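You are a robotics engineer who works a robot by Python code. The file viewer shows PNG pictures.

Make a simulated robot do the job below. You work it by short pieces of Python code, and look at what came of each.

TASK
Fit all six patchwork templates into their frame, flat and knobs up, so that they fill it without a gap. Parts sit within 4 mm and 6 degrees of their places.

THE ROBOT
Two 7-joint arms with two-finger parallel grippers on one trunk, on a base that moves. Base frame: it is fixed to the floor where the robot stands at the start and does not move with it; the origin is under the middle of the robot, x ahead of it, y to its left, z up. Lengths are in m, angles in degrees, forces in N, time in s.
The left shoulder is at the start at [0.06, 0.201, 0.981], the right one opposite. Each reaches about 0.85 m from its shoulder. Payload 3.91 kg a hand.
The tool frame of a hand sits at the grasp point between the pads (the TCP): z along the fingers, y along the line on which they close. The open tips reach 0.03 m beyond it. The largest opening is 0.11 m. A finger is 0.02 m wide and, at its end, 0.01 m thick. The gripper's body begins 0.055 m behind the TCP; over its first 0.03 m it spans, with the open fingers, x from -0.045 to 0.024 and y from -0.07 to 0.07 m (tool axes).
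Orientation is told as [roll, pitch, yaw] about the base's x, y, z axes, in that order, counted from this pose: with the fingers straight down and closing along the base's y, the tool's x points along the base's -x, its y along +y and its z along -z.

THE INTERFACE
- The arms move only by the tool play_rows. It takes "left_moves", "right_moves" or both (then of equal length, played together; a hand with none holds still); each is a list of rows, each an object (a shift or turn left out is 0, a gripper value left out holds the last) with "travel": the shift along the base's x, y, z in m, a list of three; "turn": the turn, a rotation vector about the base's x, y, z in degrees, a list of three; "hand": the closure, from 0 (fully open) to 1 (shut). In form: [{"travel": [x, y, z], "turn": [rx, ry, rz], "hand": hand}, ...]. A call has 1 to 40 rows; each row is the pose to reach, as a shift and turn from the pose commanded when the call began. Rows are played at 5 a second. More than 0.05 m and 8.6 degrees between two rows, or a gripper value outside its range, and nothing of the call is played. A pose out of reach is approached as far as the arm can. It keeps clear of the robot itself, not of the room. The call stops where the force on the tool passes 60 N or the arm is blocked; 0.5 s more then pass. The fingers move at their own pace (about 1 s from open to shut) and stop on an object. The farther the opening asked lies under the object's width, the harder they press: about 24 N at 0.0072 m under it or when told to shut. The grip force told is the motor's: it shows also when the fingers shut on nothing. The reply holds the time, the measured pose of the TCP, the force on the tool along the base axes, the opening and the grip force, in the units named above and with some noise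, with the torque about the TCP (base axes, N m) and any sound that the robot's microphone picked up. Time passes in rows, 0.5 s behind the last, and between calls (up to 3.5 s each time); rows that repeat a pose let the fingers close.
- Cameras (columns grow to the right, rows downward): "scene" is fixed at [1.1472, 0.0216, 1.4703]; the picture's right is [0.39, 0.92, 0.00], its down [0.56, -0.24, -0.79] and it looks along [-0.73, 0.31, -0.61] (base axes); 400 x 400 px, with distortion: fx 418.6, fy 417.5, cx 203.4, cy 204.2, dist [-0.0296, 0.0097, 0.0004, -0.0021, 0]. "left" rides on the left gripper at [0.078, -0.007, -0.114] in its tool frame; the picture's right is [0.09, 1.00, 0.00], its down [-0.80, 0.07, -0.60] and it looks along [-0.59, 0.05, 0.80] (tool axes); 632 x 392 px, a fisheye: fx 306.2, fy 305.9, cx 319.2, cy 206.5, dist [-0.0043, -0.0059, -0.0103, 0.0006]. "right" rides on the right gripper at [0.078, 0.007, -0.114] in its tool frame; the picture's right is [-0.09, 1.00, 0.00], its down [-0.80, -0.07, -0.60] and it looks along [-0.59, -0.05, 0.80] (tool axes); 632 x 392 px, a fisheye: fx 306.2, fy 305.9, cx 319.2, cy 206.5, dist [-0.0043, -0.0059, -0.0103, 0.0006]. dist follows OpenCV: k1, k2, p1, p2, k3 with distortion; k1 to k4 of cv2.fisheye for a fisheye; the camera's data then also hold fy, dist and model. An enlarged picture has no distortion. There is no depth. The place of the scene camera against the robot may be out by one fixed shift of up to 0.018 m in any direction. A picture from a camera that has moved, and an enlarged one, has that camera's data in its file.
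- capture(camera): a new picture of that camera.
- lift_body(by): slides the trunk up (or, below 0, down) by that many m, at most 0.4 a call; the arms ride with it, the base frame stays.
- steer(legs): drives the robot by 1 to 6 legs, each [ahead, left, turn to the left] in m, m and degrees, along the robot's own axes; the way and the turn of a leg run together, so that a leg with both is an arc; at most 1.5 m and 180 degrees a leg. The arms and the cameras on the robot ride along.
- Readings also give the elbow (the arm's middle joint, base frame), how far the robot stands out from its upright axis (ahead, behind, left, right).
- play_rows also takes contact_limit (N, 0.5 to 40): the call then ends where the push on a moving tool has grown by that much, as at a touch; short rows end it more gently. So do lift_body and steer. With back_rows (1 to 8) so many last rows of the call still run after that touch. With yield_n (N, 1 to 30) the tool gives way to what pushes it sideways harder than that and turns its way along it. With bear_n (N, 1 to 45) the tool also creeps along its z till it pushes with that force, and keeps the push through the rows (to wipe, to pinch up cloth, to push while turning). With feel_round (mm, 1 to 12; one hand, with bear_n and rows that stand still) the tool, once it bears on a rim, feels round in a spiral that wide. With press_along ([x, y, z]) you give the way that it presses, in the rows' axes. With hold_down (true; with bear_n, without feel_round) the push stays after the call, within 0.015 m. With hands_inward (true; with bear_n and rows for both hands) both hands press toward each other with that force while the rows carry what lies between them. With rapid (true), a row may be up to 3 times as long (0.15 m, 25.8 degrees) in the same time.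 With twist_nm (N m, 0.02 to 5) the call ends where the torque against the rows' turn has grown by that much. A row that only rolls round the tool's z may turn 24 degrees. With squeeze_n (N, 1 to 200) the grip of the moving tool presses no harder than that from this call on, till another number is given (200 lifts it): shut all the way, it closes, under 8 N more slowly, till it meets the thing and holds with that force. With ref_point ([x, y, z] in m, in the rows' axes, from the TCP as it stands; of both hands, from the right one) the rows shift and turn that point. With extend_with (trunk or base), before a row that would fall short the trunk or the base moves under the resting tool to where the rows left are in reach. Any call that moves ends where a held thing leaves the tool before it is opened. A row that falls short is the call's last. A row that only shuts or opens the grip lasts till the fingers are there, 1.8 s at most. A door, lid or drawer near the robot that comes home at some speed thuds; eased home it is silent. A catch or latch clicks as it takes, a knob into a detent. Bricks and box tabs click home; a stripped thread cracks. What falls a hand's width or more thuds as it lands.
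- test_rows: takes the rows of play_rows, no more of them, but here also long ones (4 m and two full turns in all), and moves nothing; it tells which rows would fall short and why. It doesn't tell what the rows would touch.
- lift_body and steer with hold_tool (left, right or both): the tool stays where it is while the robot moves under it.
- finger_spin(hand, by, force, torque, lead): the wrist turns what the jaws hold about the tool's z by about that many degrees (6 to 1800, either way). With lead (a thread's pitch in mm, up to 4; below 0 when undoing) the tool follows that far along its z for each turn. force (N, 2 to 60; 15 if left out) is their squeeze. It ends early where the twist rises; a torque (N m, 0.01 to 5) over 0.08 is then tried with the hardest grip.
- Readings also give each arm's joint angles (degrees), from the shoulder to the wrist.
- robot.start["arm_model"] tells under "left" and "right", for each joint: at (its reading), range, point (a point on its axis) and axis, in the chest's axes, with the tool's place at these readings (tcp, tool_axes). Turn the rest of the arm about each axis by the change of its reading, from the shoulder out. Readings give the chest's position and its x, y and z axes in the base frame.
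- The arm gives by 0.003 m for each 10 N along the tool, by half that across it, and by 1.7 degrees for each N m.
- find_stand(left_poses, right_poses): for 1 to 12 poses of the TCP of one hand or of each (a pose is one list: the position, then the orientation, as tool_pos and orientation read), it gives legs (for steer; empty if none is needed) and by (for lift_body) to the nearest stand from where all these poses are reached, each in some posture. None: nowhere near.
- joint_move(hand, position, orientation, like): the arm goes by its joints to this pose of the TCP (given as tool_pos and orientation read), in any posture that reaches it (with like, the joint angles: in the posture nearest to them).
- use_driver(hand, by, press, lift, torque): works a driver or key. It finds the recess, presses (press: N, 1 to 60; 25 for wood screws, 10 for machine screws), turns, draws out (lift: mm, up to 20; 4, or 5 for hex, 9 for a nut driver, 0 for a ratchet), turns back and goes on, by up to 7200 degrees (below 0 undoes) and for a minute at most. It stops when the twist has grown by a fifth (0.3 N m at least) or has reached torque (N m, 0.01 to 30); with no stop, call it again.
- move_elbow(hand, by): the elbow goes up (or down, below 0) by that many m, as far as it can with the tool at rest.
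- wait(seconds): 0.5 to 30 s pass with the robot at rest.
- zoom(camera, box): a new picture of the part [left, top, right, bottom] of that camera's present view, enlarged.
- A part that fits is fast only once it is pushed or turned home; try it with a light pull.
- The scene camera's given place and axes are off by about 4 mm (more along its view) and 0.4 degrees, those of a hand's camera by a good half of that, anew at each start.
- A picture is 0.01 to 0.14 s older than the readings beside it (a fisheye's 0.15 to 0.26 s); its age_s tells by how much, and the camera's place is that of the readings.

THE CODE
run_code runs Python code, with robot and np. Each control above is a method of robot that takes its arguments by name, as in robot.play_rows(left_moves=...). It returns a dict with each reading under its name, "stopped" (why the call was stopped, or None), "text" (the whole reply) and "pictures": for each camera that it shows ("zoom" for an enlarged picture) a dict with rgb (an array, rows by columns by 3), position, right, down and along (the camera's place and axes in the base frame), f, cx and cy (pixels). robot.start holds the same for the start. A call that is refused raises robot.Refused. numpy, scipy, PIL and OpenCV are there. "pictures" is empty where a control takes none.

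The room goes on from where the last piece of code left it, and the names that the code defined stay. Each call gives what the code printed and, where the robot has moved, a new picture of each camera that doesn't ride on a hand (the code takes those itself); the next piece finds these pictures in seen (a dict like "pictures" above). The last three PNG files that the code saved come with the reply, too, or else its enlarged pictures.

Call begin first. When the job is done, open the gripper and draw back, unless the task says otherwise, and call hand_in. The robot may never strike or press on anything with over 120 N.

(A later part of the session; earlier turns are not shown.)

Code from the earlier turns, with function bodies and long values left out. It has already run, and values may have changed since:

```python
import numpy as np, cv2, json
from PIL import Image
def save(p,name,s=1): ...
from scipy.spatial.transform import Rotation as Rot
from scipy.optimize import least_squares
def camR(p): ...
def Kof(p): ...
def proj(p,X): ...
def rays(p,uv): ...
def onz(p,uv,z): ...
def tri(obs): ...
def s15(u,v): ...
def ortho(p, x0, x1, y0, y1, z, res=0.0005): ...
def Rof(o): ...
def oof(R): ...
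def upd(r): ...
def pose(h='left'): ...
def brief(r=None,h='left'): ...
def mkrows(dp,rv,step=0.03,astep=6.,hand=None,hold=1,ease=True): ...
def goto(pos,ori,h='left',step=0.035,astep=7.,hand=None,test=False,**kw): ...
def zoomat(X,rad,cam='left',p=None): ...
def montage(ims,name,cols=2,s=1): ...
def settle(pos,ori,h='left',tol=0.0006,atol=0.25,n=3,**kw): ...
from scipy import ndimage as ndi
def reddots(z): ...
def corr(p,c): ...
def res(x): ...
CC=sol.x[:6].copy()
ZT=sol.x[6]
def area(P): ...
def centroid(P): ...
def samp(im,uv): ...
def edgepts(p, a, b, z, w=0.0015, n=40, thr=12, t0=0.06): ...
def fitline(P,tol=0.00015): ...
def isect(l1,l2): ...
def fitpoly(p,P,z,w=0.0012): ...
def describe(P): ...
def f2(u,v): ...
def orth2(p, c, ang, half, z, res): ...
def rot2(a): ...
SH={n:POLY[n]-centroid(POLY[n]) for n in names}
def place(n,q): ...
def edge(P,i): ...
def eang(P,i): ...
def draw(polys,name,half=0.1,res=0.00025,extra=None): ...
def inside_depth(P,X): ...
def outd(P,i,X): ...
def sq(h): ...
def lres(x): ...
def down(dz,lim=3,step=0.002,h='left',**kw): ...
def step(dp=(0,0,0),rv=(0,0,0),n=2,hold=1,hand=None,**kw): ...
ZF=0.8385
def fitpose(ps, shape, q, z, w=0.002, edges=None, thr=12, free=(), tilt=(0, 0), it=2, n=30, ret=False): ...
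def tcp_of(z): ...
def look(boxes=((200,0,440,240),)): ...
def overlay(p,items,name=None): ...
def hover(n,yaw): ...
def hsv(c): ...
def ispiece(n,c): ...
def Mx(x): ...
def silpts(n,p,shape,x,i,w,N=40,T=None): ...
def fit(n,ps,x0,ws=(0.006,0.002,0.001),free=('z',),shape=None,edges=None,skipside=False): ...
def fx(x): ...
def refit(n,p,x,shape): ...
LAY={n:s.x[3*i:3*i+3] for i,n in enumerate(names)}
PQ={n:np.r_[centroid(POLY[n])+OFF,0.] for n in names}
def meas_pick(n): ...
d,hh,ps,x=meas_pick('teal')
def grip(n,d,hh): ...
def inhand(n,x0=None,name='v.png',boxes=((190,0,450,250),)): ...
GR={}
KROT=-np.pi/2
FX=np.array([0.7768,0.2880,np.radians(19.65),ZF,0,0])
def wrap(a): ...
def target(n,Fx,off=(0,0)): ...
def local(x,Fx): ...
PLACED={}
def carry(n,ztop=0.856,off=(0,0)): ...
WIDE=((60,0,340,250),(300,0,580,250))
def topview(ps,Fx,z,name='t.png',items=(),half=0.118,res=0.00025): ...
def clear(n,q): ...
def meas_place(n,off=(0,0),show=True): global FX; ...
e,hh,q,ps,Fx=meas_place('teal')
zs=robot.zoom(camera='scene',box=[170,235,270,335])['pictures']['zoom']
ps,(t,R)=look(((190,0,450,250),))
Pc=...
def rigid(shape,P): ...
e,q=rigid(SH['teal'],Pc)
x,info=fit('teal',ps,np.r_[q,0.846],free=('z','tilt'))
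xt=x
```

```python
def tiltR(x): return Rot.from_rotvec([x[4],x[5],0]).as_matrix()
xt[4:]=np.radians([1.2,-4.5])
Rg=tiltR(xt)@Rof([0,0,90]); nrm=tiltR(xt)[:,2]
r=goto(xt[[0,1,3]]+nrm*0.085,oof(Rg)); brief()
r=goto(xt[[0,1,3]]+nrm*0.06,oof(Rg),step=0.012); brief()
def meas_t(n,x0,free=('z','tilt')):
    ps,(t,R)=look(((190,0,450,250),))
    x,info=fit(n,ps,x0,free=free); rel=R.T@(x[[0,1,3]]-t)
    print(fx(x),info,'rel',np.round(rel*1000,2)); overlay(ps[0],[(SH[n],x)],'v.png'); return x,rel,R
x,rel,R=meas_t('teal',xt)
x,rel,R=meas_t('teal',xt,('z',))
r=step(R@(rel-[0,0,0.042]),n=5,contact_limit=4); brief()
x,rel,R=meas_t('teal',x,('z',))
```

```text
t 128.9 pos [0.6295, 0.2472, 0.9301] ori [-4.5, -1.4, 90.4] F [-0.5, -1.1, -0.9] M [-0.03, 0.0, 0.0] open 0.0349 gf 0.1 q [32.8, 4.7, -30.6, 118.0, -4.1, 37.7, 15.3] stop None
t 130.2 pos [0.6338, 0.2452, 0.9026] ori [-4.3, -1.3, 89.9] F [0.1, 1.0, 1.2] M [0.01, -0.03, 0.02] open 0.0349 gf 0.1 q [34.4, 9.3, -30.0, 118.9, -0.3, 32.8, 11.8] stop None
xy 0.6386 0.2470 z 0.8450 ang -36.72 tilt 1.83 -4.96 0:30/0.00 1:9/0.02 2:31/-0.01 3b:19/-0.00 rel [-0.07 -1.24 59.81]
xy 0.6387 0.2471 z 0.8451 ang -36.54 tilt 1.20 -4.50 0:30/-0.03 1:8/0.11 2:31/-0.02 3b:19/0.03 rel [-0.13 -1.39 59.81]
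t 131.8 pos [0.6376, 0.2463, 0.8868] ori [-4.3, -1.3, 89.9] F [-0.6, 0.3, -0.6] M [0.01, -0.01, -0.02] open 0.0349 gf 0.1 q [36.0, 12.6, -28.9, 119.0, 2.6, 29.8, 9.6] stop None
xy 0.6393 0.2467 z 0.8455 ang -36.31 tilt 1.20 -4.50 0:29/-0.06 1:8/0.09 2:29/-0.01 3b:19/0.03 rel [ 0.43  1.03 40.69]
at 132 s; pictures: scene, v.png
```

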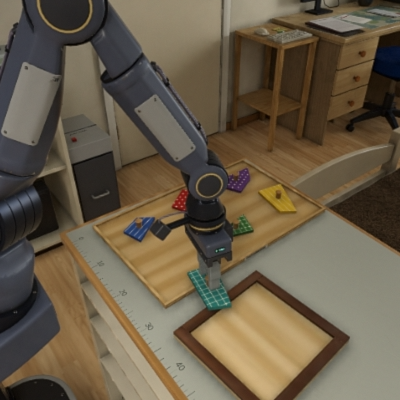

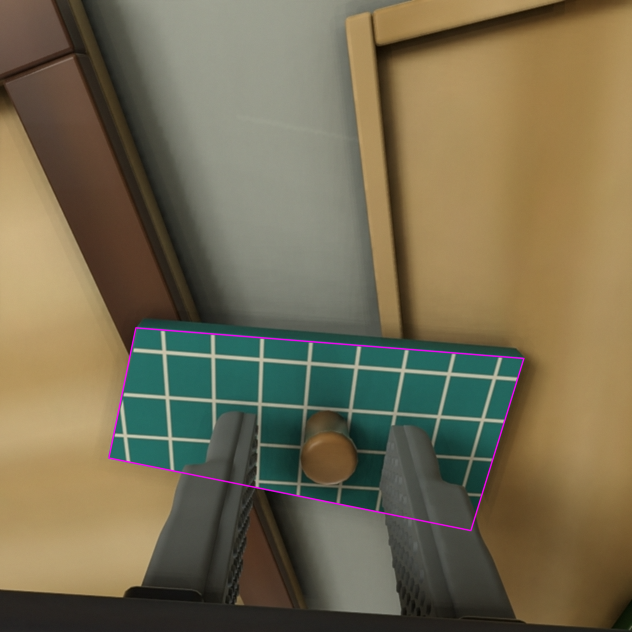

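```python
r=step(R@(rel-[0,0,0.0325]),n=4,contact_limit=4); brief()
x,rel,R=meas_t('teal',x,('z',))
r=step(n=1,hold=6,hand=1.0,squeeze_n=200); brief()
x,rel,R=meas_t('teal',x,('z',)); GR['teal']=(rel,R.T@Mx(x))
rv=Rot.from_matrix(Rof([0,0,90])@R.T).as_rotvec(degrees=True)
r=step([0,0,0.012],n=4); r=step([0,0,0.002],rv,n=4); brief()
x,ps,_=inhand('teal')
zs,_=zoomat(pose()[0]-[0,0,0.02],0.06,'scene'); save(zs,'s.png',2)
r=upd(robot.wait(seconds=6)); brief()
x,ps,_=inhand('teal'); x2,info=fit('teal',ps,x,ws=(0.001,),free=('z','tilt')); print(fx(x2),info)
```

```text
t 134.0 pos [0.6369, 0.2457, 0.8779] ori [-4.3, -1.3, 89.9] F [-0.3, 0.2, 0.4] M [0.0, 0.01, -0.01] open 0.0349 gf 0.1 q [37.3, 13.9, -28.3, 119.3, 4.1, 28.2, 7.9] stop None
xy 0.6390 0.2463 z 0.8457 ang -36.24 tilt 1.20 -4.50 0:25/-0.06 1:7/0.15 2:28/-0.01 3b:20/0.03 rel [-0.17 -0.57 32.24]
t 136.2 pos [0.6357, 0.2453, 0.8773] ori [-4.3, -1.3, 89.9] F [0.4, 0.0, -0.3] M [0.02, -0.01, 0.0] open 0.0144 gf 24.2 q [37.3, 14.0, -28.3, 119.4, 4.2, 28.1, 7.8] stop None
xy 0.6389 0.2467 z 0.8451 ang -36.29 tilt 1.20 -4.50 0:28/-0.05 1:8/0.10 2:35/0.00 3b:20/0.04 rel [-0.57 -1.13 32.07]
t 138.5 pos [0.6365, 0.2457, 0.8925] ori [-0.2, 0.2, 89.9] F [-0.6, 0.3, 0.2] M [-0.02, -0.02, 0.0] open 0.0144 gf 23.9 q [31.1, 13.0, -31.8, 117.4, -4.4, 33.9, 17.8] stop None
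held teal xy 0.6373 0.2475 z 0.8598 ang -36.23 tilt -0.13 -0.26 0:28/-0.06 1:8/0.11 2:35/-0.01 3b:21/0.02 rel [-0.56 -1.13 32.07]
t 144.5 pos [0.6365, 0.2455, 0.8927] ori [-0.2, 0.2, 89.9] F [-0.5, -0.3, -0.4] M [0.02, -0.02, -0.04] open 0.0144 gf 23.7 q [31.1, 12.9, -31.8, 117.5, -4.4, 33.9, 17.7] stop None
held teal xy 0.6373 0.2472 z 0.8600 ang -36.24 tilt -0.14 -0.29 0:27/-0.06 1:8/0.11 2:35/-0.01 3b:21/0.03 rel [-0.55 -1.14 32.06]
xy 0.6371 0.2472 z 0.8600 ang -36.50 tilt 0.57 -0.77 0:30/0.00 1:8/-0.03 2:35/0.00 3b:21/-0.01
at 145 s; pictures: scene, s.png, v.png
```

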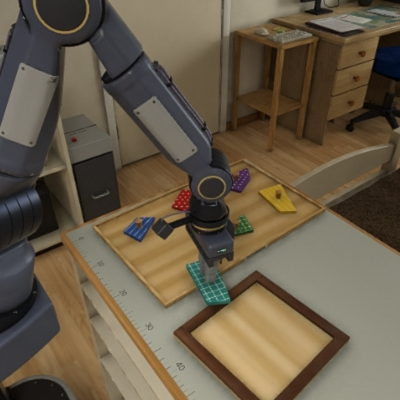

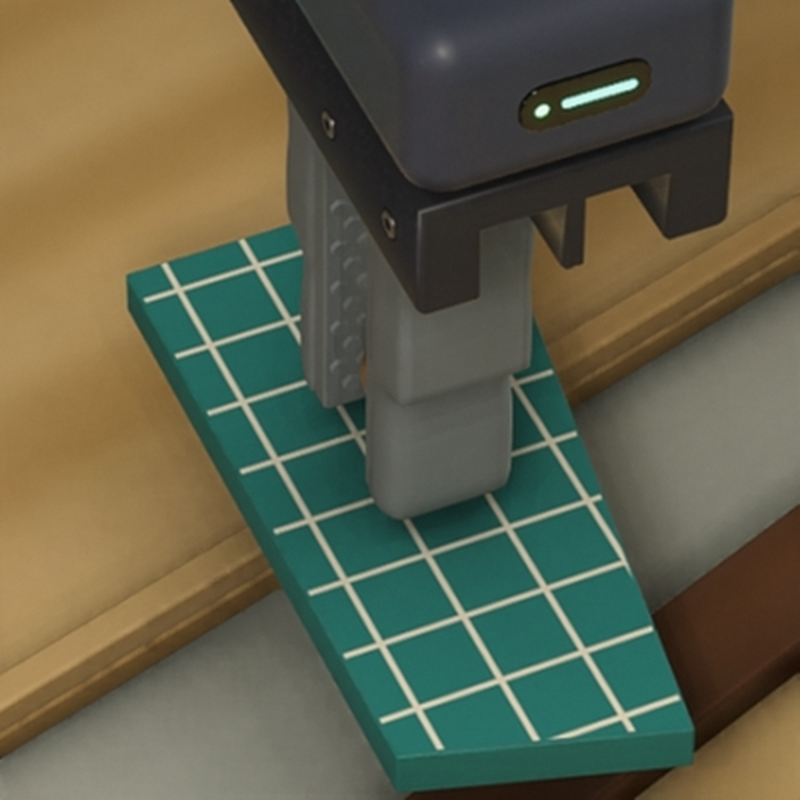

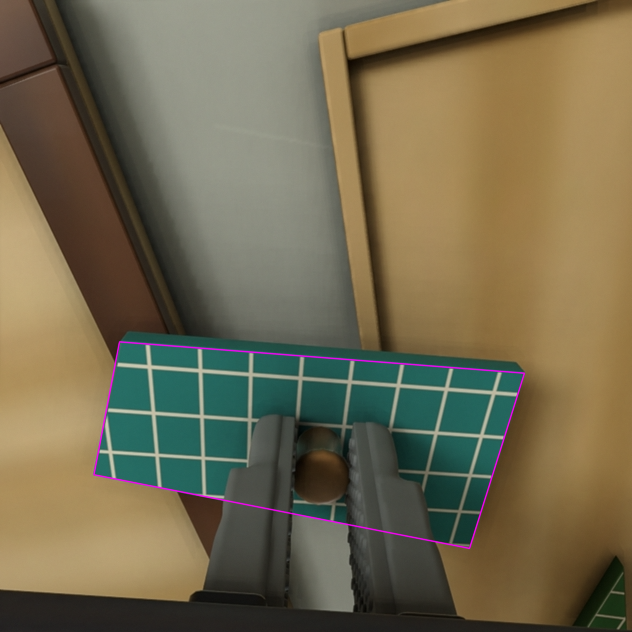

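```python
def tool_for(n,T,ztop):
    rel,Rr=GR[n]; Rt=Rot.from_rotvec([0,0,T[2]]).as_matrix()@Rr.T
    return np.r_[T[:2],ztop]-Rt@rel,Rt
def smooth(dp,rv,v=0.012,w=3.,**kw):
    dp=np.asarray(dp,float); rv=np.asarray(rv,float)
    n=min(38,max(4,int(np.ceil(1.5*max(np.linalg.norm(dp)/v,np.linalg.norm(rv)/w)))))
    ts=[0.5-0.5*np.cos(np.pi*(i+1)/n) for i in range(n)]+[1.]
    return upd(robot.play_rows(left_moves=[{'travel':(dp*t).tolist(),'turn':(rv*t).tolist()} for t in ts],**kw))
def sgoto(p1,R1,**kw):
    p,R=pose(); return smooth(p1-p,Rot.from_matrix(R1@R.T).as_rotvec(degrees=True),**kw)
def carry(n,ztop,off=(0,0),stages=2):
    pt,Rt=tool_for(n,target(n,FX,off),ztop); p0,Ra=pose(); rv=Rot.from_matrix(Rt@Ra.T).as_rotvec()
    print('tool target',pt,oof(Rt))
    for k in range(1,stages+1):
        f=k/stages; r=sgoto(p0+(pt-p0)*f,Rot.from_rotvec(rv*f).as_matrix()@Ra); brief()
        if r['stopped']: return False
        if k<stages: inhand(n)
    return True
if carry('teal',0.860,stages=3):
    e,hh,q,ps,Fx=meas_place('teal')
```

```text
tool target [0.7037 0.3021 0.8921] [ 0.0249 -0.0472 19.2236]
t 147.2 pos [0.6584, 0.2639, 0.8922] ori [-0.1, 0.0, 66.9] F [0.5, 0.4, -0.8] M [0.0, 0.03, -0.03] open 0.0144 gf 24.4 q [33.9, 15.6, -26.2, 112.7, -5.9, 36.2, -1.5] stop None
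held teal xy 0.6600 0.2638 z 0.8608 ang -59.47 tilt 0.00 -0.11 0:29/-0.04 1:11/0.11 2:14/-0.03 3b:17/0.07 rel [-0.62 -1.11 32.07]
t 150.1 pos [0.6818, 0.2843, 0.8919] ori [0.1, 0.1, 42.8] F [0.9, 0.0, -0.1] M [0.0, 0.0, -0.05] open 0.0144 gf 24.1 q [36.9, 18.5, -20.4, 107.0, -7.9, 39.2, -21.5] stop None
held teal xy 0.6821 0.2835 z 0.8599 ang -83.53 tilt -0.01 0.08 0:29/-0.04 1:14/0.08 2:27/-0.00 3b:34/0.03 rel [-0.49 -1.05 31.9 ]
t 152.9 pos [0.7047, 0.3016, 0.8929] ori [-0.1, -0.1, 19.1] F [-0.1, -0.2, -0.4] M [0.01, -0.02, -0.01] open 0.0144 gf 24.4 q [40.1, 21.1, -14.6, 101.7, -9.8, 42.0, -41.8] stop None
 held xy 0.7050 0.3007 z 0.8616 ang -107.19 tilt -0.05 -0.16 0:30/-0.01 1:11/-0.07 2:35/0.00 3b:35/0.01 rel [-0.6 -1.1 31.9]
 frame xy 0.9107 0.3349 z 0.8385 ang 19.93 tilt 0.00 0.00 
 => err mm [133.42  47.05] deg 0.56 top over frame top 23.1 clear {'wall': -140.98}
at 153 s; pictures: scene, t.png, v.png
```

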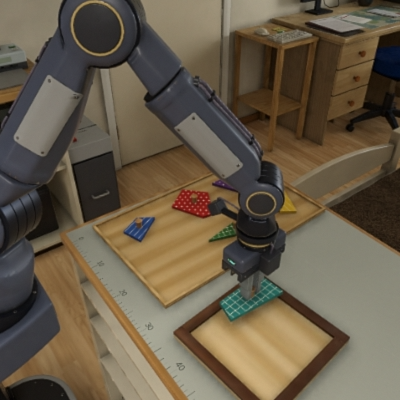

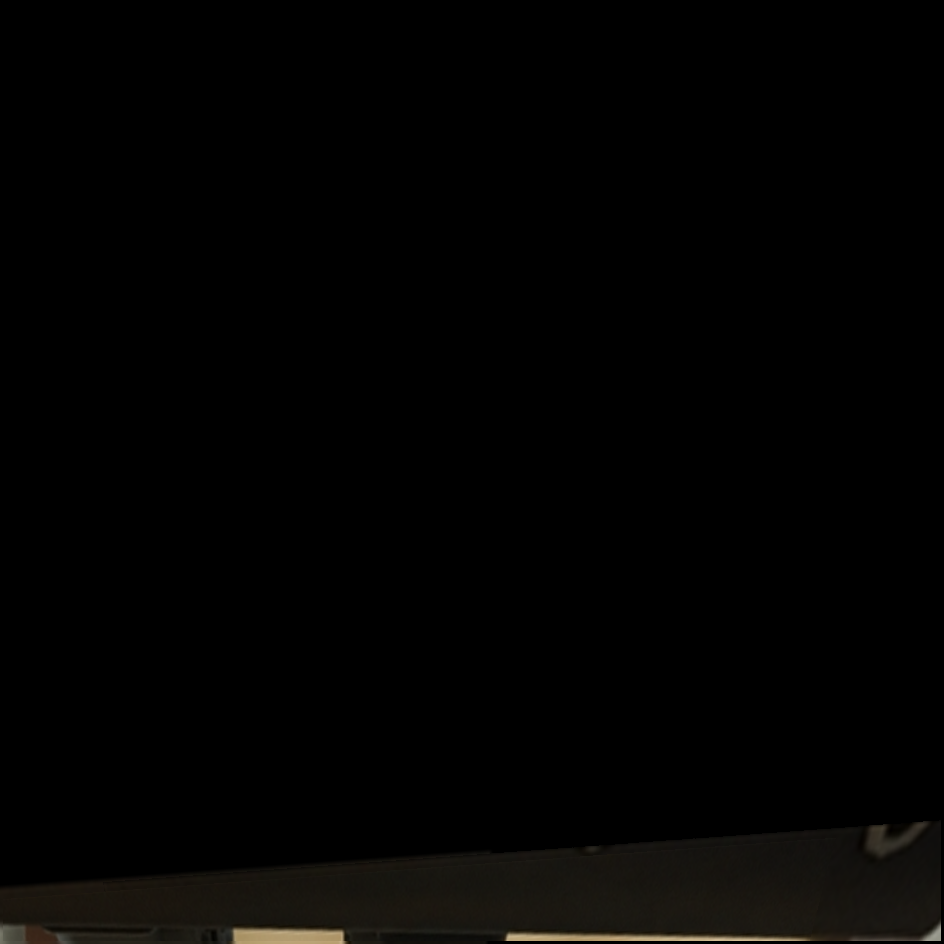

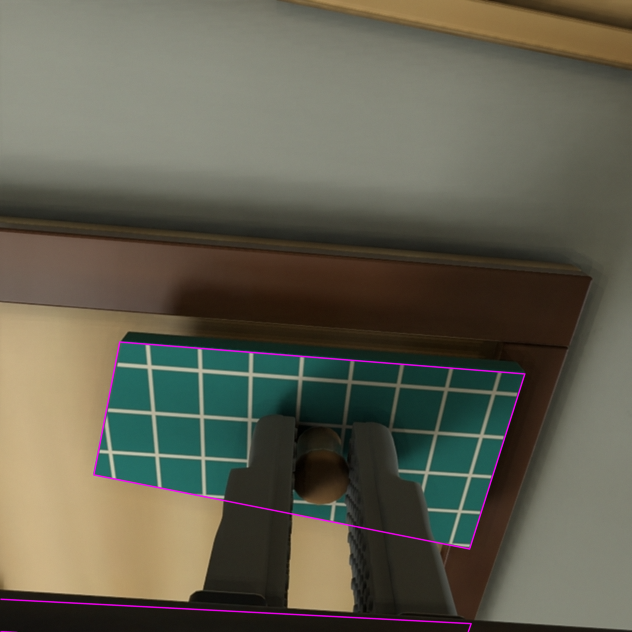

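```python
def gradpts(p,x,a,b,w,N=60,thr=6):
    # strongest colour step across a->b on the frame's top plane; brown must lie on the left side
    Rm=Mx(x); o=x[[0,1,3]]; d=(b-a)/np.linalg.norm(b-a); nr=np.array([d[1],-d[0]])
    s=np.arange(-w-0.001,w+0.001,0.00005); ts=np.linspace(0.02,0.98,N)
    q=a+(b-a)*ts[:,None,None]+s[None,:,None]*nr
    uv=proj(p,np.c_[q.reshape(-1,2),np.zeros(N*len(s))]@Rm.T+o)
    if 'imf' not in p: p['imf']=p['rgb'].astype('f4')
    C=samp(p['imf'],uv).reshape(N,len(s),3); uv=uv.reshape(N,len(s),2); out=[]
    for k in range(N):
        if np.isnan(C[k]).any(): continue
        cs=ndi.gaussian_filter1d(C[k],3,axis=0,mode='nearest'); H,Sa,Va=hsv(cs[:1])
        if not((H[0]<27 or H[0]>350) and Sa[0]>0.2 and Va[0]<0.62): continue
        g=np.linalg.norm(np.gradient(cs,axis=0),axis=1)*10; jj=12+np.argmax(g[12:-12])
        if g[jj]<thr: continue
        ww=np.arange(jj-7,jj+8); wt=np.clip(g[ww]-0.5*g[jj],0,None); jf=(ww*wt).sum()/wt.sum()
        out.append([np.interp(jf,np.arange(len(s)),uv[k,:,0]),np.interp(jf,np.arange(len(s)),uv[k,:,1])])
    return np.array(out).reshape(-1,2)
def fitframe(ps,x0,ws=(0.003,0.0012),pieces=()):
    x=x0.copy(); O=sq(0.111); I=sq(0.091)[::-1]
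    for w in ws:
        data=[]
        for p in ps:
            c=(Mx(x).T@(np.asarray(p['position'])-x[[0,1,3]]))[:2]
            for nm,sh in (('o',O),('i',I)):
                for i in range(4):
                    if outd(sh,i,[c])[0]>0.002: continue
                    uv=silpts('frame',p,O,x,i,w,60,T=0.)[0] if nm=='o' else gradpts(p,x,*edge(I,i),w)
                    if len(uv)>=4: data.append((p,sh,i,rays(p,uv),nm))
            for m in pieces:
                # neighbours that lie in the frame: their silhouette top edges
                P=place(m,PLACED[m])@rot2(KROT).T
                for i in range(len(P)):
                    if outd(P,i,[c])[0]>0: continue
                    uv=silpts(m,p,P,x,i,w,30)[0]
                    if len(uv)>=4: data.append((p,P,i,rays(p,uv),m[:2]))
        def rs(v):
            y=x.copy(); y[:4]=v; Rm=Mx(y); out=[]
            for p,sh,i,d,nm in data:
                c=Rm.T@(np.asarray(p['position'])-y[[0,1,3]]); dl=d@Rm; X=c+dl*(-c[2]/dl[:,2])[:,None]
                out.append(outd(sh,i,X[:,:2])*1000)
            out.append((v-x0[:4])*np.array([100,100,10,150]))
            return np.concatenate(out)
        s=least_squares(rs,x[:4],loss='soft_l1',f_scale=0.2,x_scale=0.001)
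        s=least_squares(rs,s.x,loss='cauchy',f_scale=0.25,x_scale=0.001); x[:4]=s.x
    info=[]; k=0
    for p,sh,i,d,nm in data:
        e=s.fun[k:k+len(d)]; k+=len(d); info.append('%s%d:%d/%.2f'%(nm,i,(np.abs(e-np.median(e))<0.2).sum(),np.median(e)))
    return x,' '.join(info)
Fx,finfo=fitframe(ps,FX); print(fx(Fx),finfo)
montage([overlay(p,[(sq(0.111),Fx),(sq(0.091),Fx)]) for p in ps[1:]],'m.png')
topview(ps,Fx,Fx[3]);
```

```text
xy 0.7775 0.2867 z 0.8395 ang 19.93 tilt 0.00 0.00 o2:37/0.08 i3:25/0.01 o0:11/-0.03 i3:20/-0.00 o2:26/-0.17 i3:10/0.01
at 153 s; pictures: m.png, t.png
```

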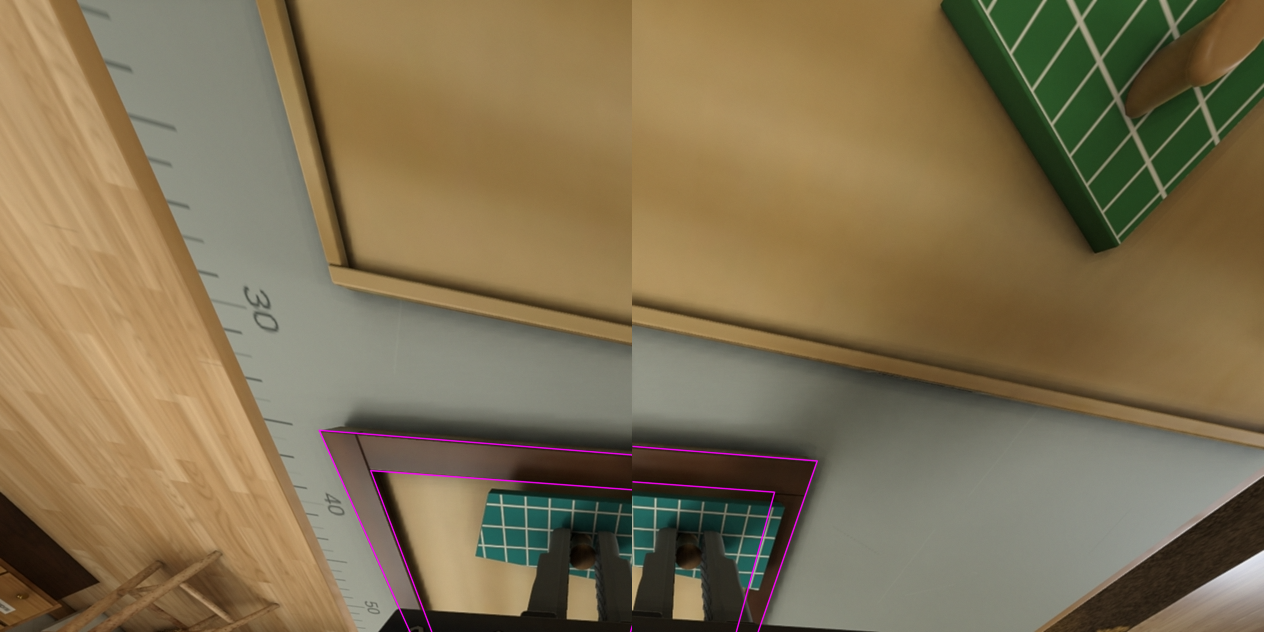

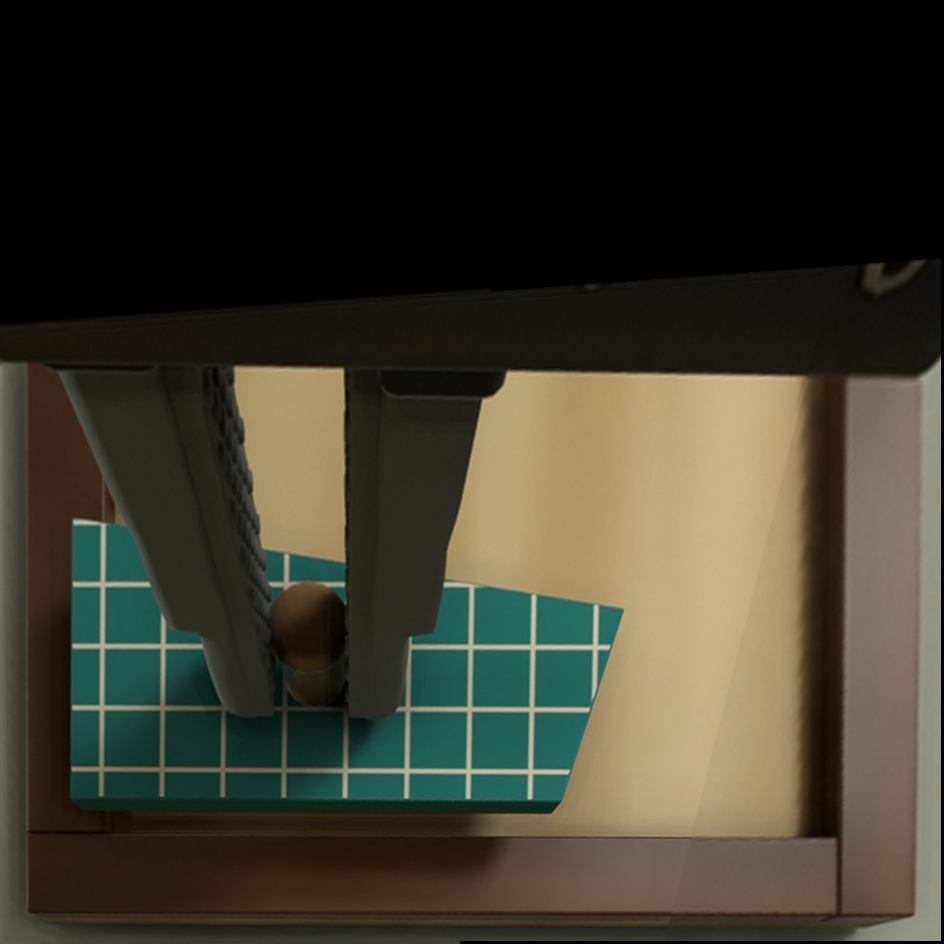

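```python
BOX=((220,50,420,250),(80,70,260,250),(380,75,560,255))
def meas_place(n,off=(0,0),show=True,pieces=(),boxes=None):
    ps,(t,R)=look(boxes or BOX)
    Rp=R@GR[n][1]; o=t+R@GR[n][0]; a=np.arctan2(Rp[1,0],Rp[0,0]); tl=Rot.from_matrix(Rp@Rot.from_rotvec([0,0,-a]).as_matrix()).as_rotvec()
    x,info=fit(n,ps,np.r_[o[:2],a,o[2],tl[:2]],ws=(0.003,0.001),free=())
    rel=R.T@(x[[0,1,3]]-t)
    Fx,finfo=fitframe(ps,FX,pieces=pieces)
    T=target(n,Fx,off); e=np.r_[T[:2]-x[:2],wrap(T[2]-x[2])]; q=local(x,Fx)
    print(' held',fx(x),info,'rel',np.round(rel*1000,1)); print(' frame',fx(Fx),finfo)
    print(' => err mm',np.round(e[:2]*1000,2),'deg',round(np.degrees(e[2]),2),'top over frame top',round((x[3]-Fx[3])*1000,1),'clear',clear(n,q))
    if show: topview(ps,Fx,Fx[3],items=[place(n,q)])
    return e,x[3]-Fx[3],q,ps,Fx
def fix(e,dz,gain=1.,**kw):
    n=max(2,int(np.ceil(abs(dz)/0.002)))
    r=step(np.r_[e[:2]*gain,dz],[0,0,np.degrees(e[2])*gain],n=n,**kw); brief(); return r
off=(0.0015,0.0015)
e,hh,q,ps,Fx=meas_place('teal',off)
if np.linalg.norm(e[:2])<0.006:
    fix(e,-(hh-0.012),contact_limit=4); e,hh,q,ps,Fx=meas_place('teal',off)
```

```text
held xy 0.7050 0.3007 z 0.8616 ang -107.17 tilt -0.05 -0.16 0:15/-0.09 1:13/0.07 2:37/0.01 3b:26/0.06 0:32/0.01 1:8/0.07 3b:7/0.01 2:36/-0.02 rel [-0.6 -1.1 31.9]
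 frame xy 0.7775 0.2866 z 0.8399 ang 19.83 tilt 0.00 0.00 o2:18/0.10 i3:18/0.04 o0:12/0.02 i3:23/-0.02 o2:38/-0.06
 => err mm [ 2.16 -2.02] deg 0.44 top over frame top 21.7 clear {'wall': -0.5}
t 154.4 pos [0.7054, 0.2993, 0.8832] ori [-0.1, -0.1, 19.1] F [-1.1, -0.3, -0.3] M [0.0, -0.01, 0.0] open 0.0144 gf 24.2 q [40.2, 22.4, -14.6, 102.0, -9.7, 40.3, -41.5] stop None
 held xy 0.7078 0.3003 z 0.8517 ang -106.94 tilt -0.03 -0.14 0:16/0.63 2:34/0.07 3b:38/-0.04 0:30/0.72 3b:6/0.01 2:34/0.04 3b:8/0.02 rel [-3.1 -1.1 31.9]
 frame xy 0.7761 0.2878 z 0.8398 ang 19.93 tilt 0.00 0.00 o2:12/0.13 i3:28/0.04 o0:12/0.01 i3:25/-0.02 o2:29/-0.06
 => err mm [-2.05 -0.58] deg 0.3 top over frame top 12.0 clear {'wall': 2.34}
at 154 s; pictures: scene, t.png
```

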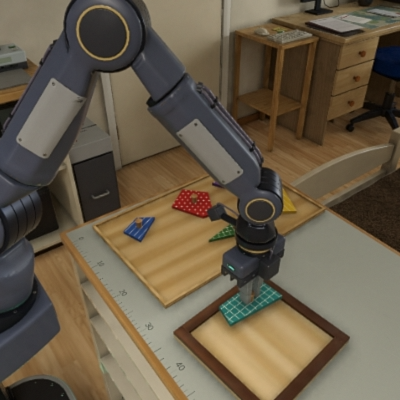

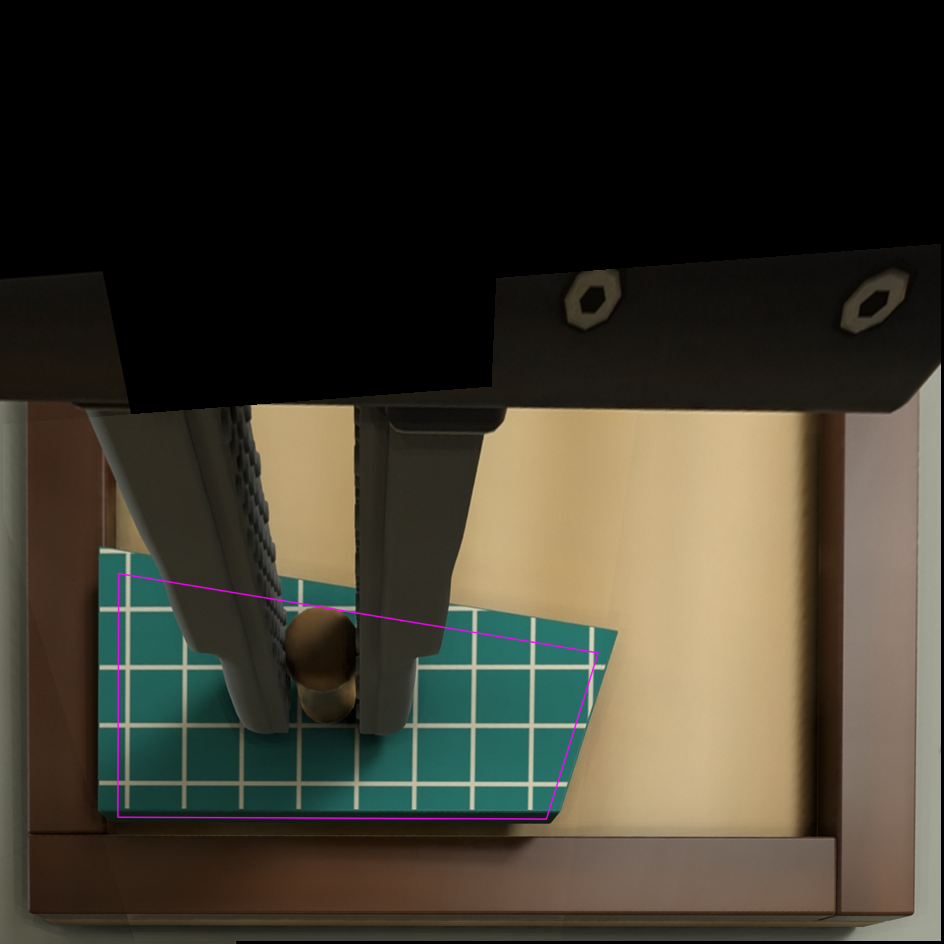

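```python
def heldx(n,t,R):
    Rp=R@GR[n][1]; o=t+R@GR[n][0]; a=np.arctan2(Rp[1,0],Rp[0,0]); tl=Rot.from_matrix(Rp@Rot.from_rotvec([0,0,-a]).as_matrix()).as_rotvec()
    return np.r_[o[:2],a,o[2],tl[:2]]
def meas_place(n,off=(0,0),show=True,pieces=(),boxes=None,refit=False):
    ps,(t,R)=look(boxes or BOX)
    x=heldx(n,t,R)
    x2,info=fit(n,ps,x,ws=(0.003,0.001),free=(),skipside=True)
    slip=np.round(np.r_[(x2[:2]-x[:2])*1000,np.degrees(x2[2]-x[2])],2)
    if refit: x=x2; GR[n]=(R.T@(x[[0,1,3]]-t),R.T@Mx(x))
    Fx,finfo=fitframe(ps,FX,pieces=pieces)
    T=target(n,Fx,off); e=np.r_[T[:2]-x[:2],wrap(T[2]-x[2])]; q=local(x,Fx)
    print(' held',fx(x),'slip',slip,info); print(' frame',fx(Fx),finfo)
    print(' => err mm',np.round(e[:2]*1000,2),'deg',round(np.degrees(e[2]),2),'top over frame top',round((x[3]-Fx[3])*1000,1),'clear',clear(n,q))
    if show: topview(ps,Fx,Fx[3],items=[place(n,q)] if x[3]-Fx[3]>0.003 else [])
    return e,x[3]-Fx[3],q,ps,Fx
e,hh,q,ps,Fx=meas_place('teal',off)
if np.linalg.norm(e[:2])<0.002:
    fix(e,-(hh-0.003),contact_limit=3); e,hh,q,ps,Fx=meas_place('teal',(0.0003,0.0003))
```

```text
held xy 0.7054 0.2995 z 0.8517 ang -107.00 tilt -0.03 -0.14 slip [0.03 0.02 0.02] 0:15/-0.07 1:13/0.03 2:37/0.02 0:32/0.03 1:8/0.02 2:37/-0.02
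 frame xy 0.7761 0.2877 z 0.8399 ang 19.88 tilt 0.00 0.00 o2:12/0.15 i3:30/-0.01 o0:15/-0.01 i3:22/0.02 o2:23/-0.06 i3:4/0.07
 => err mm [0.35 0.19] deg 0.32 top over frame top 11.9 clear {'wall': 1.83}
t 155.8 pos [0.7057, 0.2994, 0.8747] ori [-0.1, -0.1, 19.5] F [1.1, -0.1, 0.1] M [0.04, 0.01, -0.03] open 0.0144 gf 24.6 q [40.4, 23.6, -14.6, 102.2, -9.6, 39.1, -41.1] stop None
 held xy 0.7063 0.2985 z 0.8425 ang -106.70 tilt -0.03 0.01 slip [0.03 0.01 0.02] 0:15/-0.07 1:13/0.02 2:37/0.01 0:31/0.01 1:8/0.02 2:37/-0.02
 frame xy 0.7772 0.2868 z 0.8383 ang 19.73 tilt 0.00 0.00 o2:7/0.14 o0:13/0.00 o2:32/-0.04
 => err mm [-0.97  1.19] deg -0.13 top over frame top 4.3 clear {'wall': 1.61}
at 156 s; pictures: scene, t.png
```

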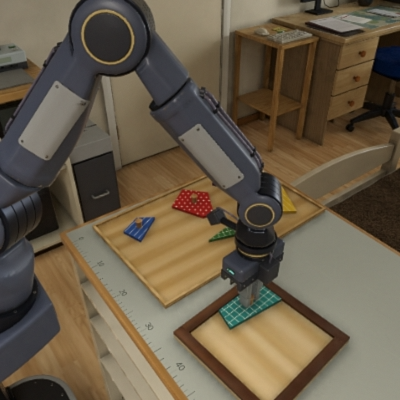

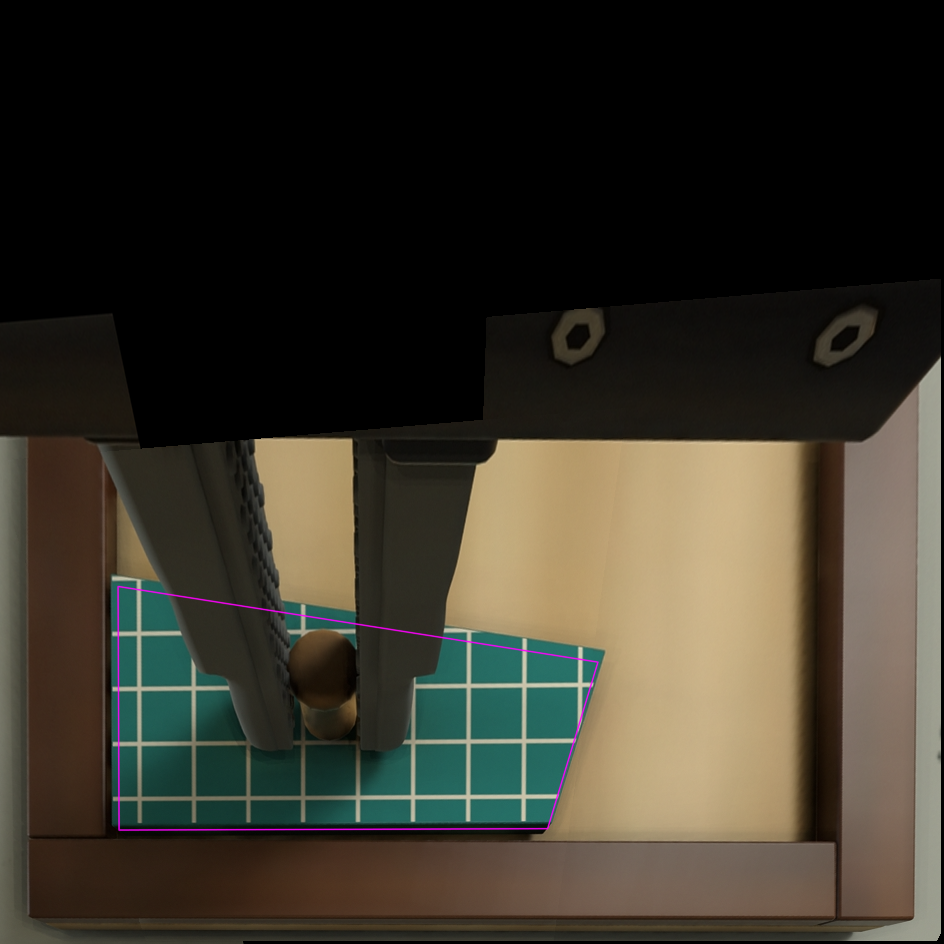

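```python
def gradpts(p,x,a,b,w,N=60,thr=0.12):
    Rm=Mx(x); o=x[[0,1,3]]; d=(b-a)/np.linalg.norm(b-a); nr=np.array([d[1],-d[0]])
    s=np.arange(-w-0.001,w+0.001,0.00005); ts=np.linspace(0.02,0.98,N)
    q=a+(b-a)*ts[:,None,None]+s[None,:,None]*nr
    if 'imf' not in p: p['imf']=p['rgb'].astype('f4')
    def S_(q):
        uv=proj(p,np.c_[q.reshape(-1,2),np.zeros(N*len(s))]@Rm.T+o); return samp(p['imf'],uv).reshape(N,len(s),3),uv.reshape(N,len(s),2)
    C,uv=S_(q); C=(C+S_(q+d*0.0005)[0]+S_(q-d*0.0005)[0])/3; out=[]
    for k in range(N):
        if np.isnan(C[k]).any(): continue
        cs=ndi.gaussian_filter1d(C[k],3,axis=0,mode='nearest'); H,Sa,Va=hsv(cs[:1])
        if not((H[0]<29 or H[0]>350) and Sa[0]>0.2 and Va[0]<0.62): continue
        g=np.linalg.norm(np.gradient(np.log(cs+10),axis=0),axis=1)*10; gm=g[12:-12].max()
        if gm<thr: continue
        jj=[i for i in range(12,len(g)-12) if g[i]>=0.55*gm and g[i]>=g[i+1]]
        if not jj: continue
        jj=jj[0]; ww=np.arange(jj-7,jj+8); wt=np.clip(g[ww]-0.5*g[jj],0,None); jf=(ww*wt).sum()/wt.sum()
        out.append([np.interp(jf,np.arange(len(s)),uv[k,:,0]),np.interp(jf,np.arange(len(s)),uv[k,:,1])])
    return np.array(out).reshape(-1,2)
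off=(0.0002,0.0002)
e,hh,q,ps,Fx=meas_place('teal',off)
```

```text
held xy 0.7063 0.2985 z 0.8425 ang -106.70 tilt -0.03 0.01 slip [0.03 0.01 0.02] 0:15/-0.07 1:13/0.03 2:37/0.01 0:32/0.02 1:8/0.02 2:37/-0.02
 frame xy 0.7761 0.2861 z 0.8384 ang 19.35 tilt 0.00 0.00 o2:7/0.24 i3:25/0.00 o0:31/0.02 i3:28/0.00 o2:12/-0.19 i3:8/0.06
 => err mm [-2.1   1.08] deg -0.52 top over frame top 4.2 clear {'wall': 2.27}
at 156 s; pictures: t.png
```

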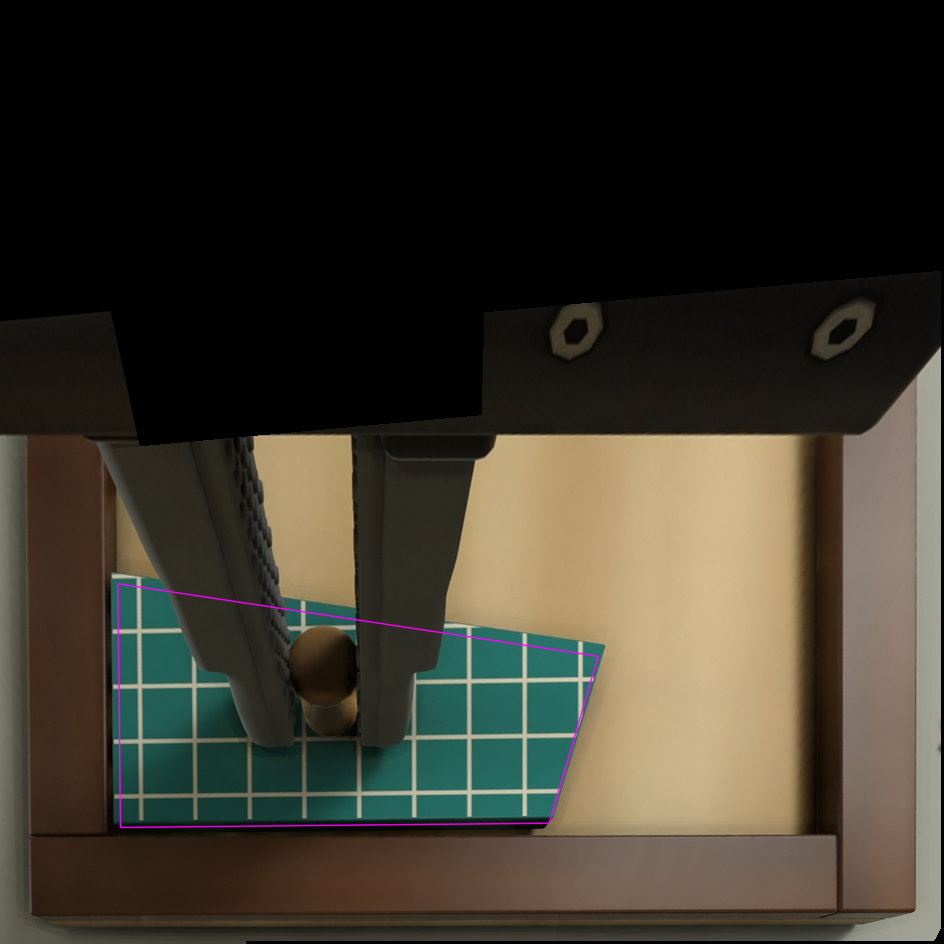

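```python
r=step([-0.0016,0.001,-0.002],[0,0,-0.25],n=3,contact_limit=3); brief()
e,hh,q,ps,Fx=meas_place('teal',off)
r=down(0.005,2.5,0.001); brief()
e,hh,q,ps,Fx=meas_place('teal',off)
```

```text
t 156.8 pos [0.7052, 0.3003, 0.8734] ori [0.1, -0.2, 19.5] F [1.6, -0.5, 1.0] M [0.06, -0.01, -0.04] open 0.0144 gf 24.3 q [40.6, 23.7, -14.6, 102.1, -9.5, 38.9, -41.4] stop None
 held xy 0.7061 0.2996 z 0.8415 ang -106.71 tilt 0.09 -0.11 slip [-0.25  0.07 -0.19] 0:16/-0.04 1:12/0.00 2:27/-0.01 0:30/0.00 1:8/0.02 2:27/-0.07
 frame xy 0.7766 0.2857 z 0.8389 ang 19.37 tilt 0.00 0.00 o2:8/0.22 i3:28/0.07 o0:25/0.01 i3:28/-0.06 o2:9/-0.21 i3:8/-0.03
 => err mm [-1.42 -0.4 ] deg -0.47 top over frame top 2.6 clear {'wall': 0.74}
t 157.8 pos [0.7052, 0.3003, 0.8729] ori [0.0, 0.0, 19.8] F [0.1, -1.1, 0.7] M [-0.08, -0.02, 0.08] open 0.0144 gf 24.1 q [40.7, 23.9, -14.6, 101.9, -9.3, 39.1, -41.4] stop stopped in row 3 (left hand): the force on the tool changed by as much as was asked; the commanded pose now lies on the row's line, as far along as the tool got
 held xy 0.7062 0.2994 z 0.8408 ang -106.52 tilt -0.15 -0.10 slip [-0.78  0.57 -0.46] 0:18/0.06 1:9/0.08 2:24/0.08 0:31/0.08 1:8/-0.02 2:24/-0.01
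 frame xy 0.7769 0.2859 z 0.8390 ang 19.44 tilt 0.00 0.00 o2:7/0.26 i3:34/0.10 o0:24/-0.00 i3:21/-0.12 o2:10/-0.18 i3:8/-0.05
 => err mm [-1.18 -0.19] deg -0.6 top over frame top 1.8 clear {'wall': 0.78}
at 158 s; pictures: scene, t.png
```

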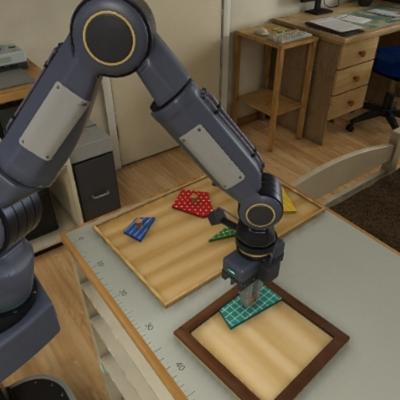

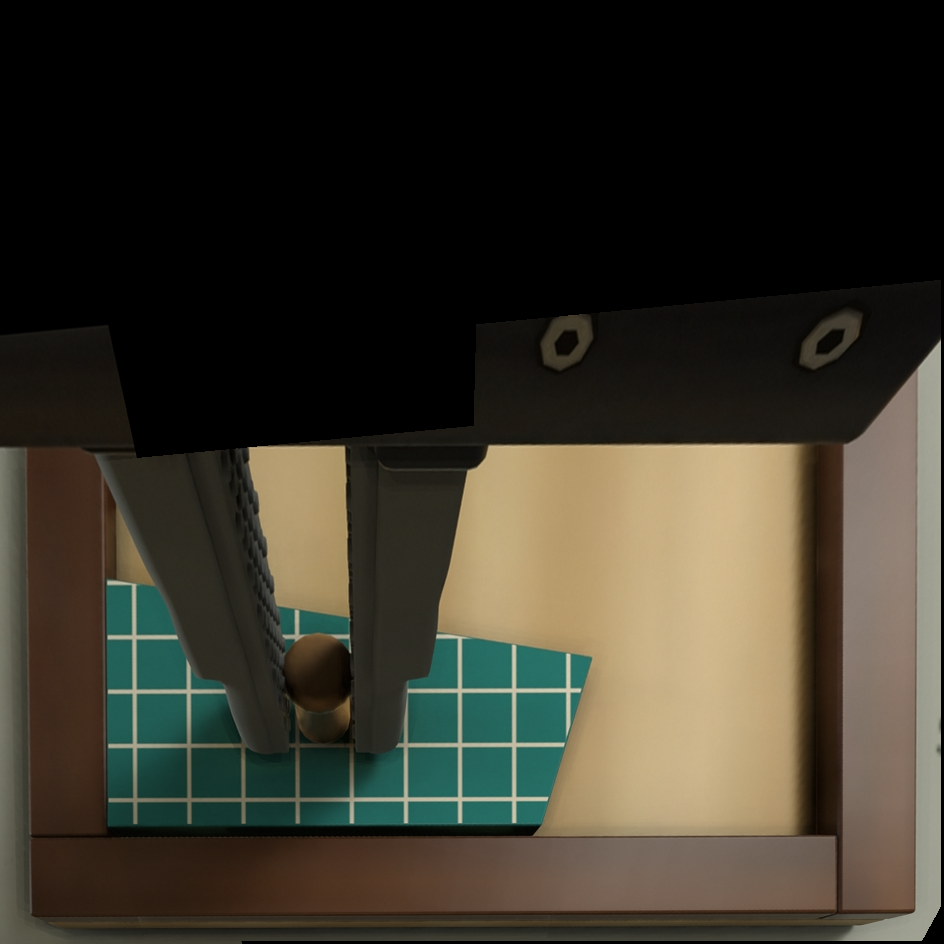

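```python
r=down(0.003,4,0.001); brief()
e,hh,q,ps,Fx=meas_place('teal',off,show=False)
def release():
    r=step(n=1,hold=4,hand=0.74); brief()
    r=step([0,0,0.03],n=6); brief()
def survey(ns,yaw=110,z=0.975,name='t.png',move=True):
    global FX
    if move:
        p=pose()[0]
        if p[2]<0.92: step([0,0,0.925-p[2]],n=2)
        c,s=np.cos(np.radians(yaw)),np.sin(np.radians(yaw))
        r=goto([FX[0]+0.04*c,FX[1]+0.04*s,z],[0,0,yaw]); upd(robot.wait(seconds=0.5))
    p=robot.capture(camera='left')['pictures']['left']; pc=corr(p,CC); boxes=[]
    for sx,sy in ((1,1),(1,-1),(-1,1),(-1,-1)):
        Q=(np.array([[-0.01,-0.01],[0.12,-0.01],[0.12,0.12],[-0.01,0.12]])*[sx,sy])@rot2(FX[2]).T+FX[:2]
        uv=proj(pc,np.c_[Q,np.full(4,ZF)]); boxes.append([int(max(0,uv[:,0].min())),int(max(0,uv[:,1].min())),int(uv[:,0].max()+1),int(uv[:,1].max()+1)])
    ps,_=look(boxes)
    Fx,info=fit('frame',ps,FX,ws=(0.004,0.0015),skipside=True); print('frame',fx(Fx),info)
    for n in ns:
        q=PLACED.get(n,LAY[n]); a=Fx[2]+KROT; x0=np.r_[Fx[:2]+rot2(a)@q[:2],q[2]+a,Fx[3]]
        x,info=fit(n,ps,x0,ws=(0.003,0.001),free=(),skipside=True,edges=None)
        q=local(x,Fx); PLACED[n]=q
        print(n,'off mm',np.round((q[:2]-LAY[n][:2])*1000,2),'deg',round(np.degrees(wrap(q[2]-LAY[n][2])),2),info)
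    for n in ns: print(n,clear(n,PLACED[n]))
    topview(ps,Fx,Fx[3],name,res=0.0002)
    return ps,Fx
release()
ps,Fx=survey(['teal'],yaw=20)
```

```text
t 158.8 pos [0.7048, 0.3002, 0.8728] ori [-0.1, -0.1, 19.7] F [0.5, -1.1, 0.1] M [-0.06, 0.0, 0.02] open 0.0144 gf 23.9 q [40.8, 23.8, -14.5, 102.0, -9.3, 39.0, -41.6] stop stopped in row 3 (left hand): the force on the tool changed by as much as was asked; the commanded pose now lies on the row's line, as far along as the tool got
 held xy 0.7057 0.2986 z 0.8411 ang -106.66 tilt -0.21 -0.22 slip [-0.82  0.59 -0.39] 0:18/0.06 1:9/0.06 2:22/0.07 0:31/0.08 1:8/-0.02 2:28/0.00
 frame xy 0.7766 0.2851 z 0.8394 ang 19.49 tilt 0.00 0.00 o2:7/0.27 i3:35/0.06 o0:20/-0.01 i3:22/-0.13 o2:11/-0.13 i3:8/-0.06
 => err mm [-0.98 -0.25] deg -0.41 top over frame top 1.7 clear {'wall': 0.78}
t 160.4 pos [0.7036, 0.3004, 0.8719] ori [-0.1, -0.1, 19.7] F [-0.2, -0.1, -0.1] M [0.01, -0.03, 0.01] open 0.0281 gf 0.0 q [41.0, 23.9, -14.5, 102.0, -9.2, 39.0, -41.7] stop None
t 161.9 pos [0.7021, 0.3011, 0.903] ori [-0.1, -0.1, 19.7] F [0.2, 1.1, 0.5] M [0.03, -0.02, 0.0] open 0.0281 gf 0.1 q [39.6, 19.9, -14.7, 101.4, -9.9, 43.6, -41.2] stop None
frame xy 0.7774 0.2876 z 0.8371 ang 19.62 tilt 0.00 0.00 1:24/0.05 2:20/0.20 0:34/0.06 1:30/-0.03 2:26/-0.19 0:37/-0.06
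teal off mm [-1.16 -4.5 ] deg 0.0 2:35/0.00 0:18/-0.00
teal {'wall': -3.58}
at 165 s; pictures: scene, t.png
```

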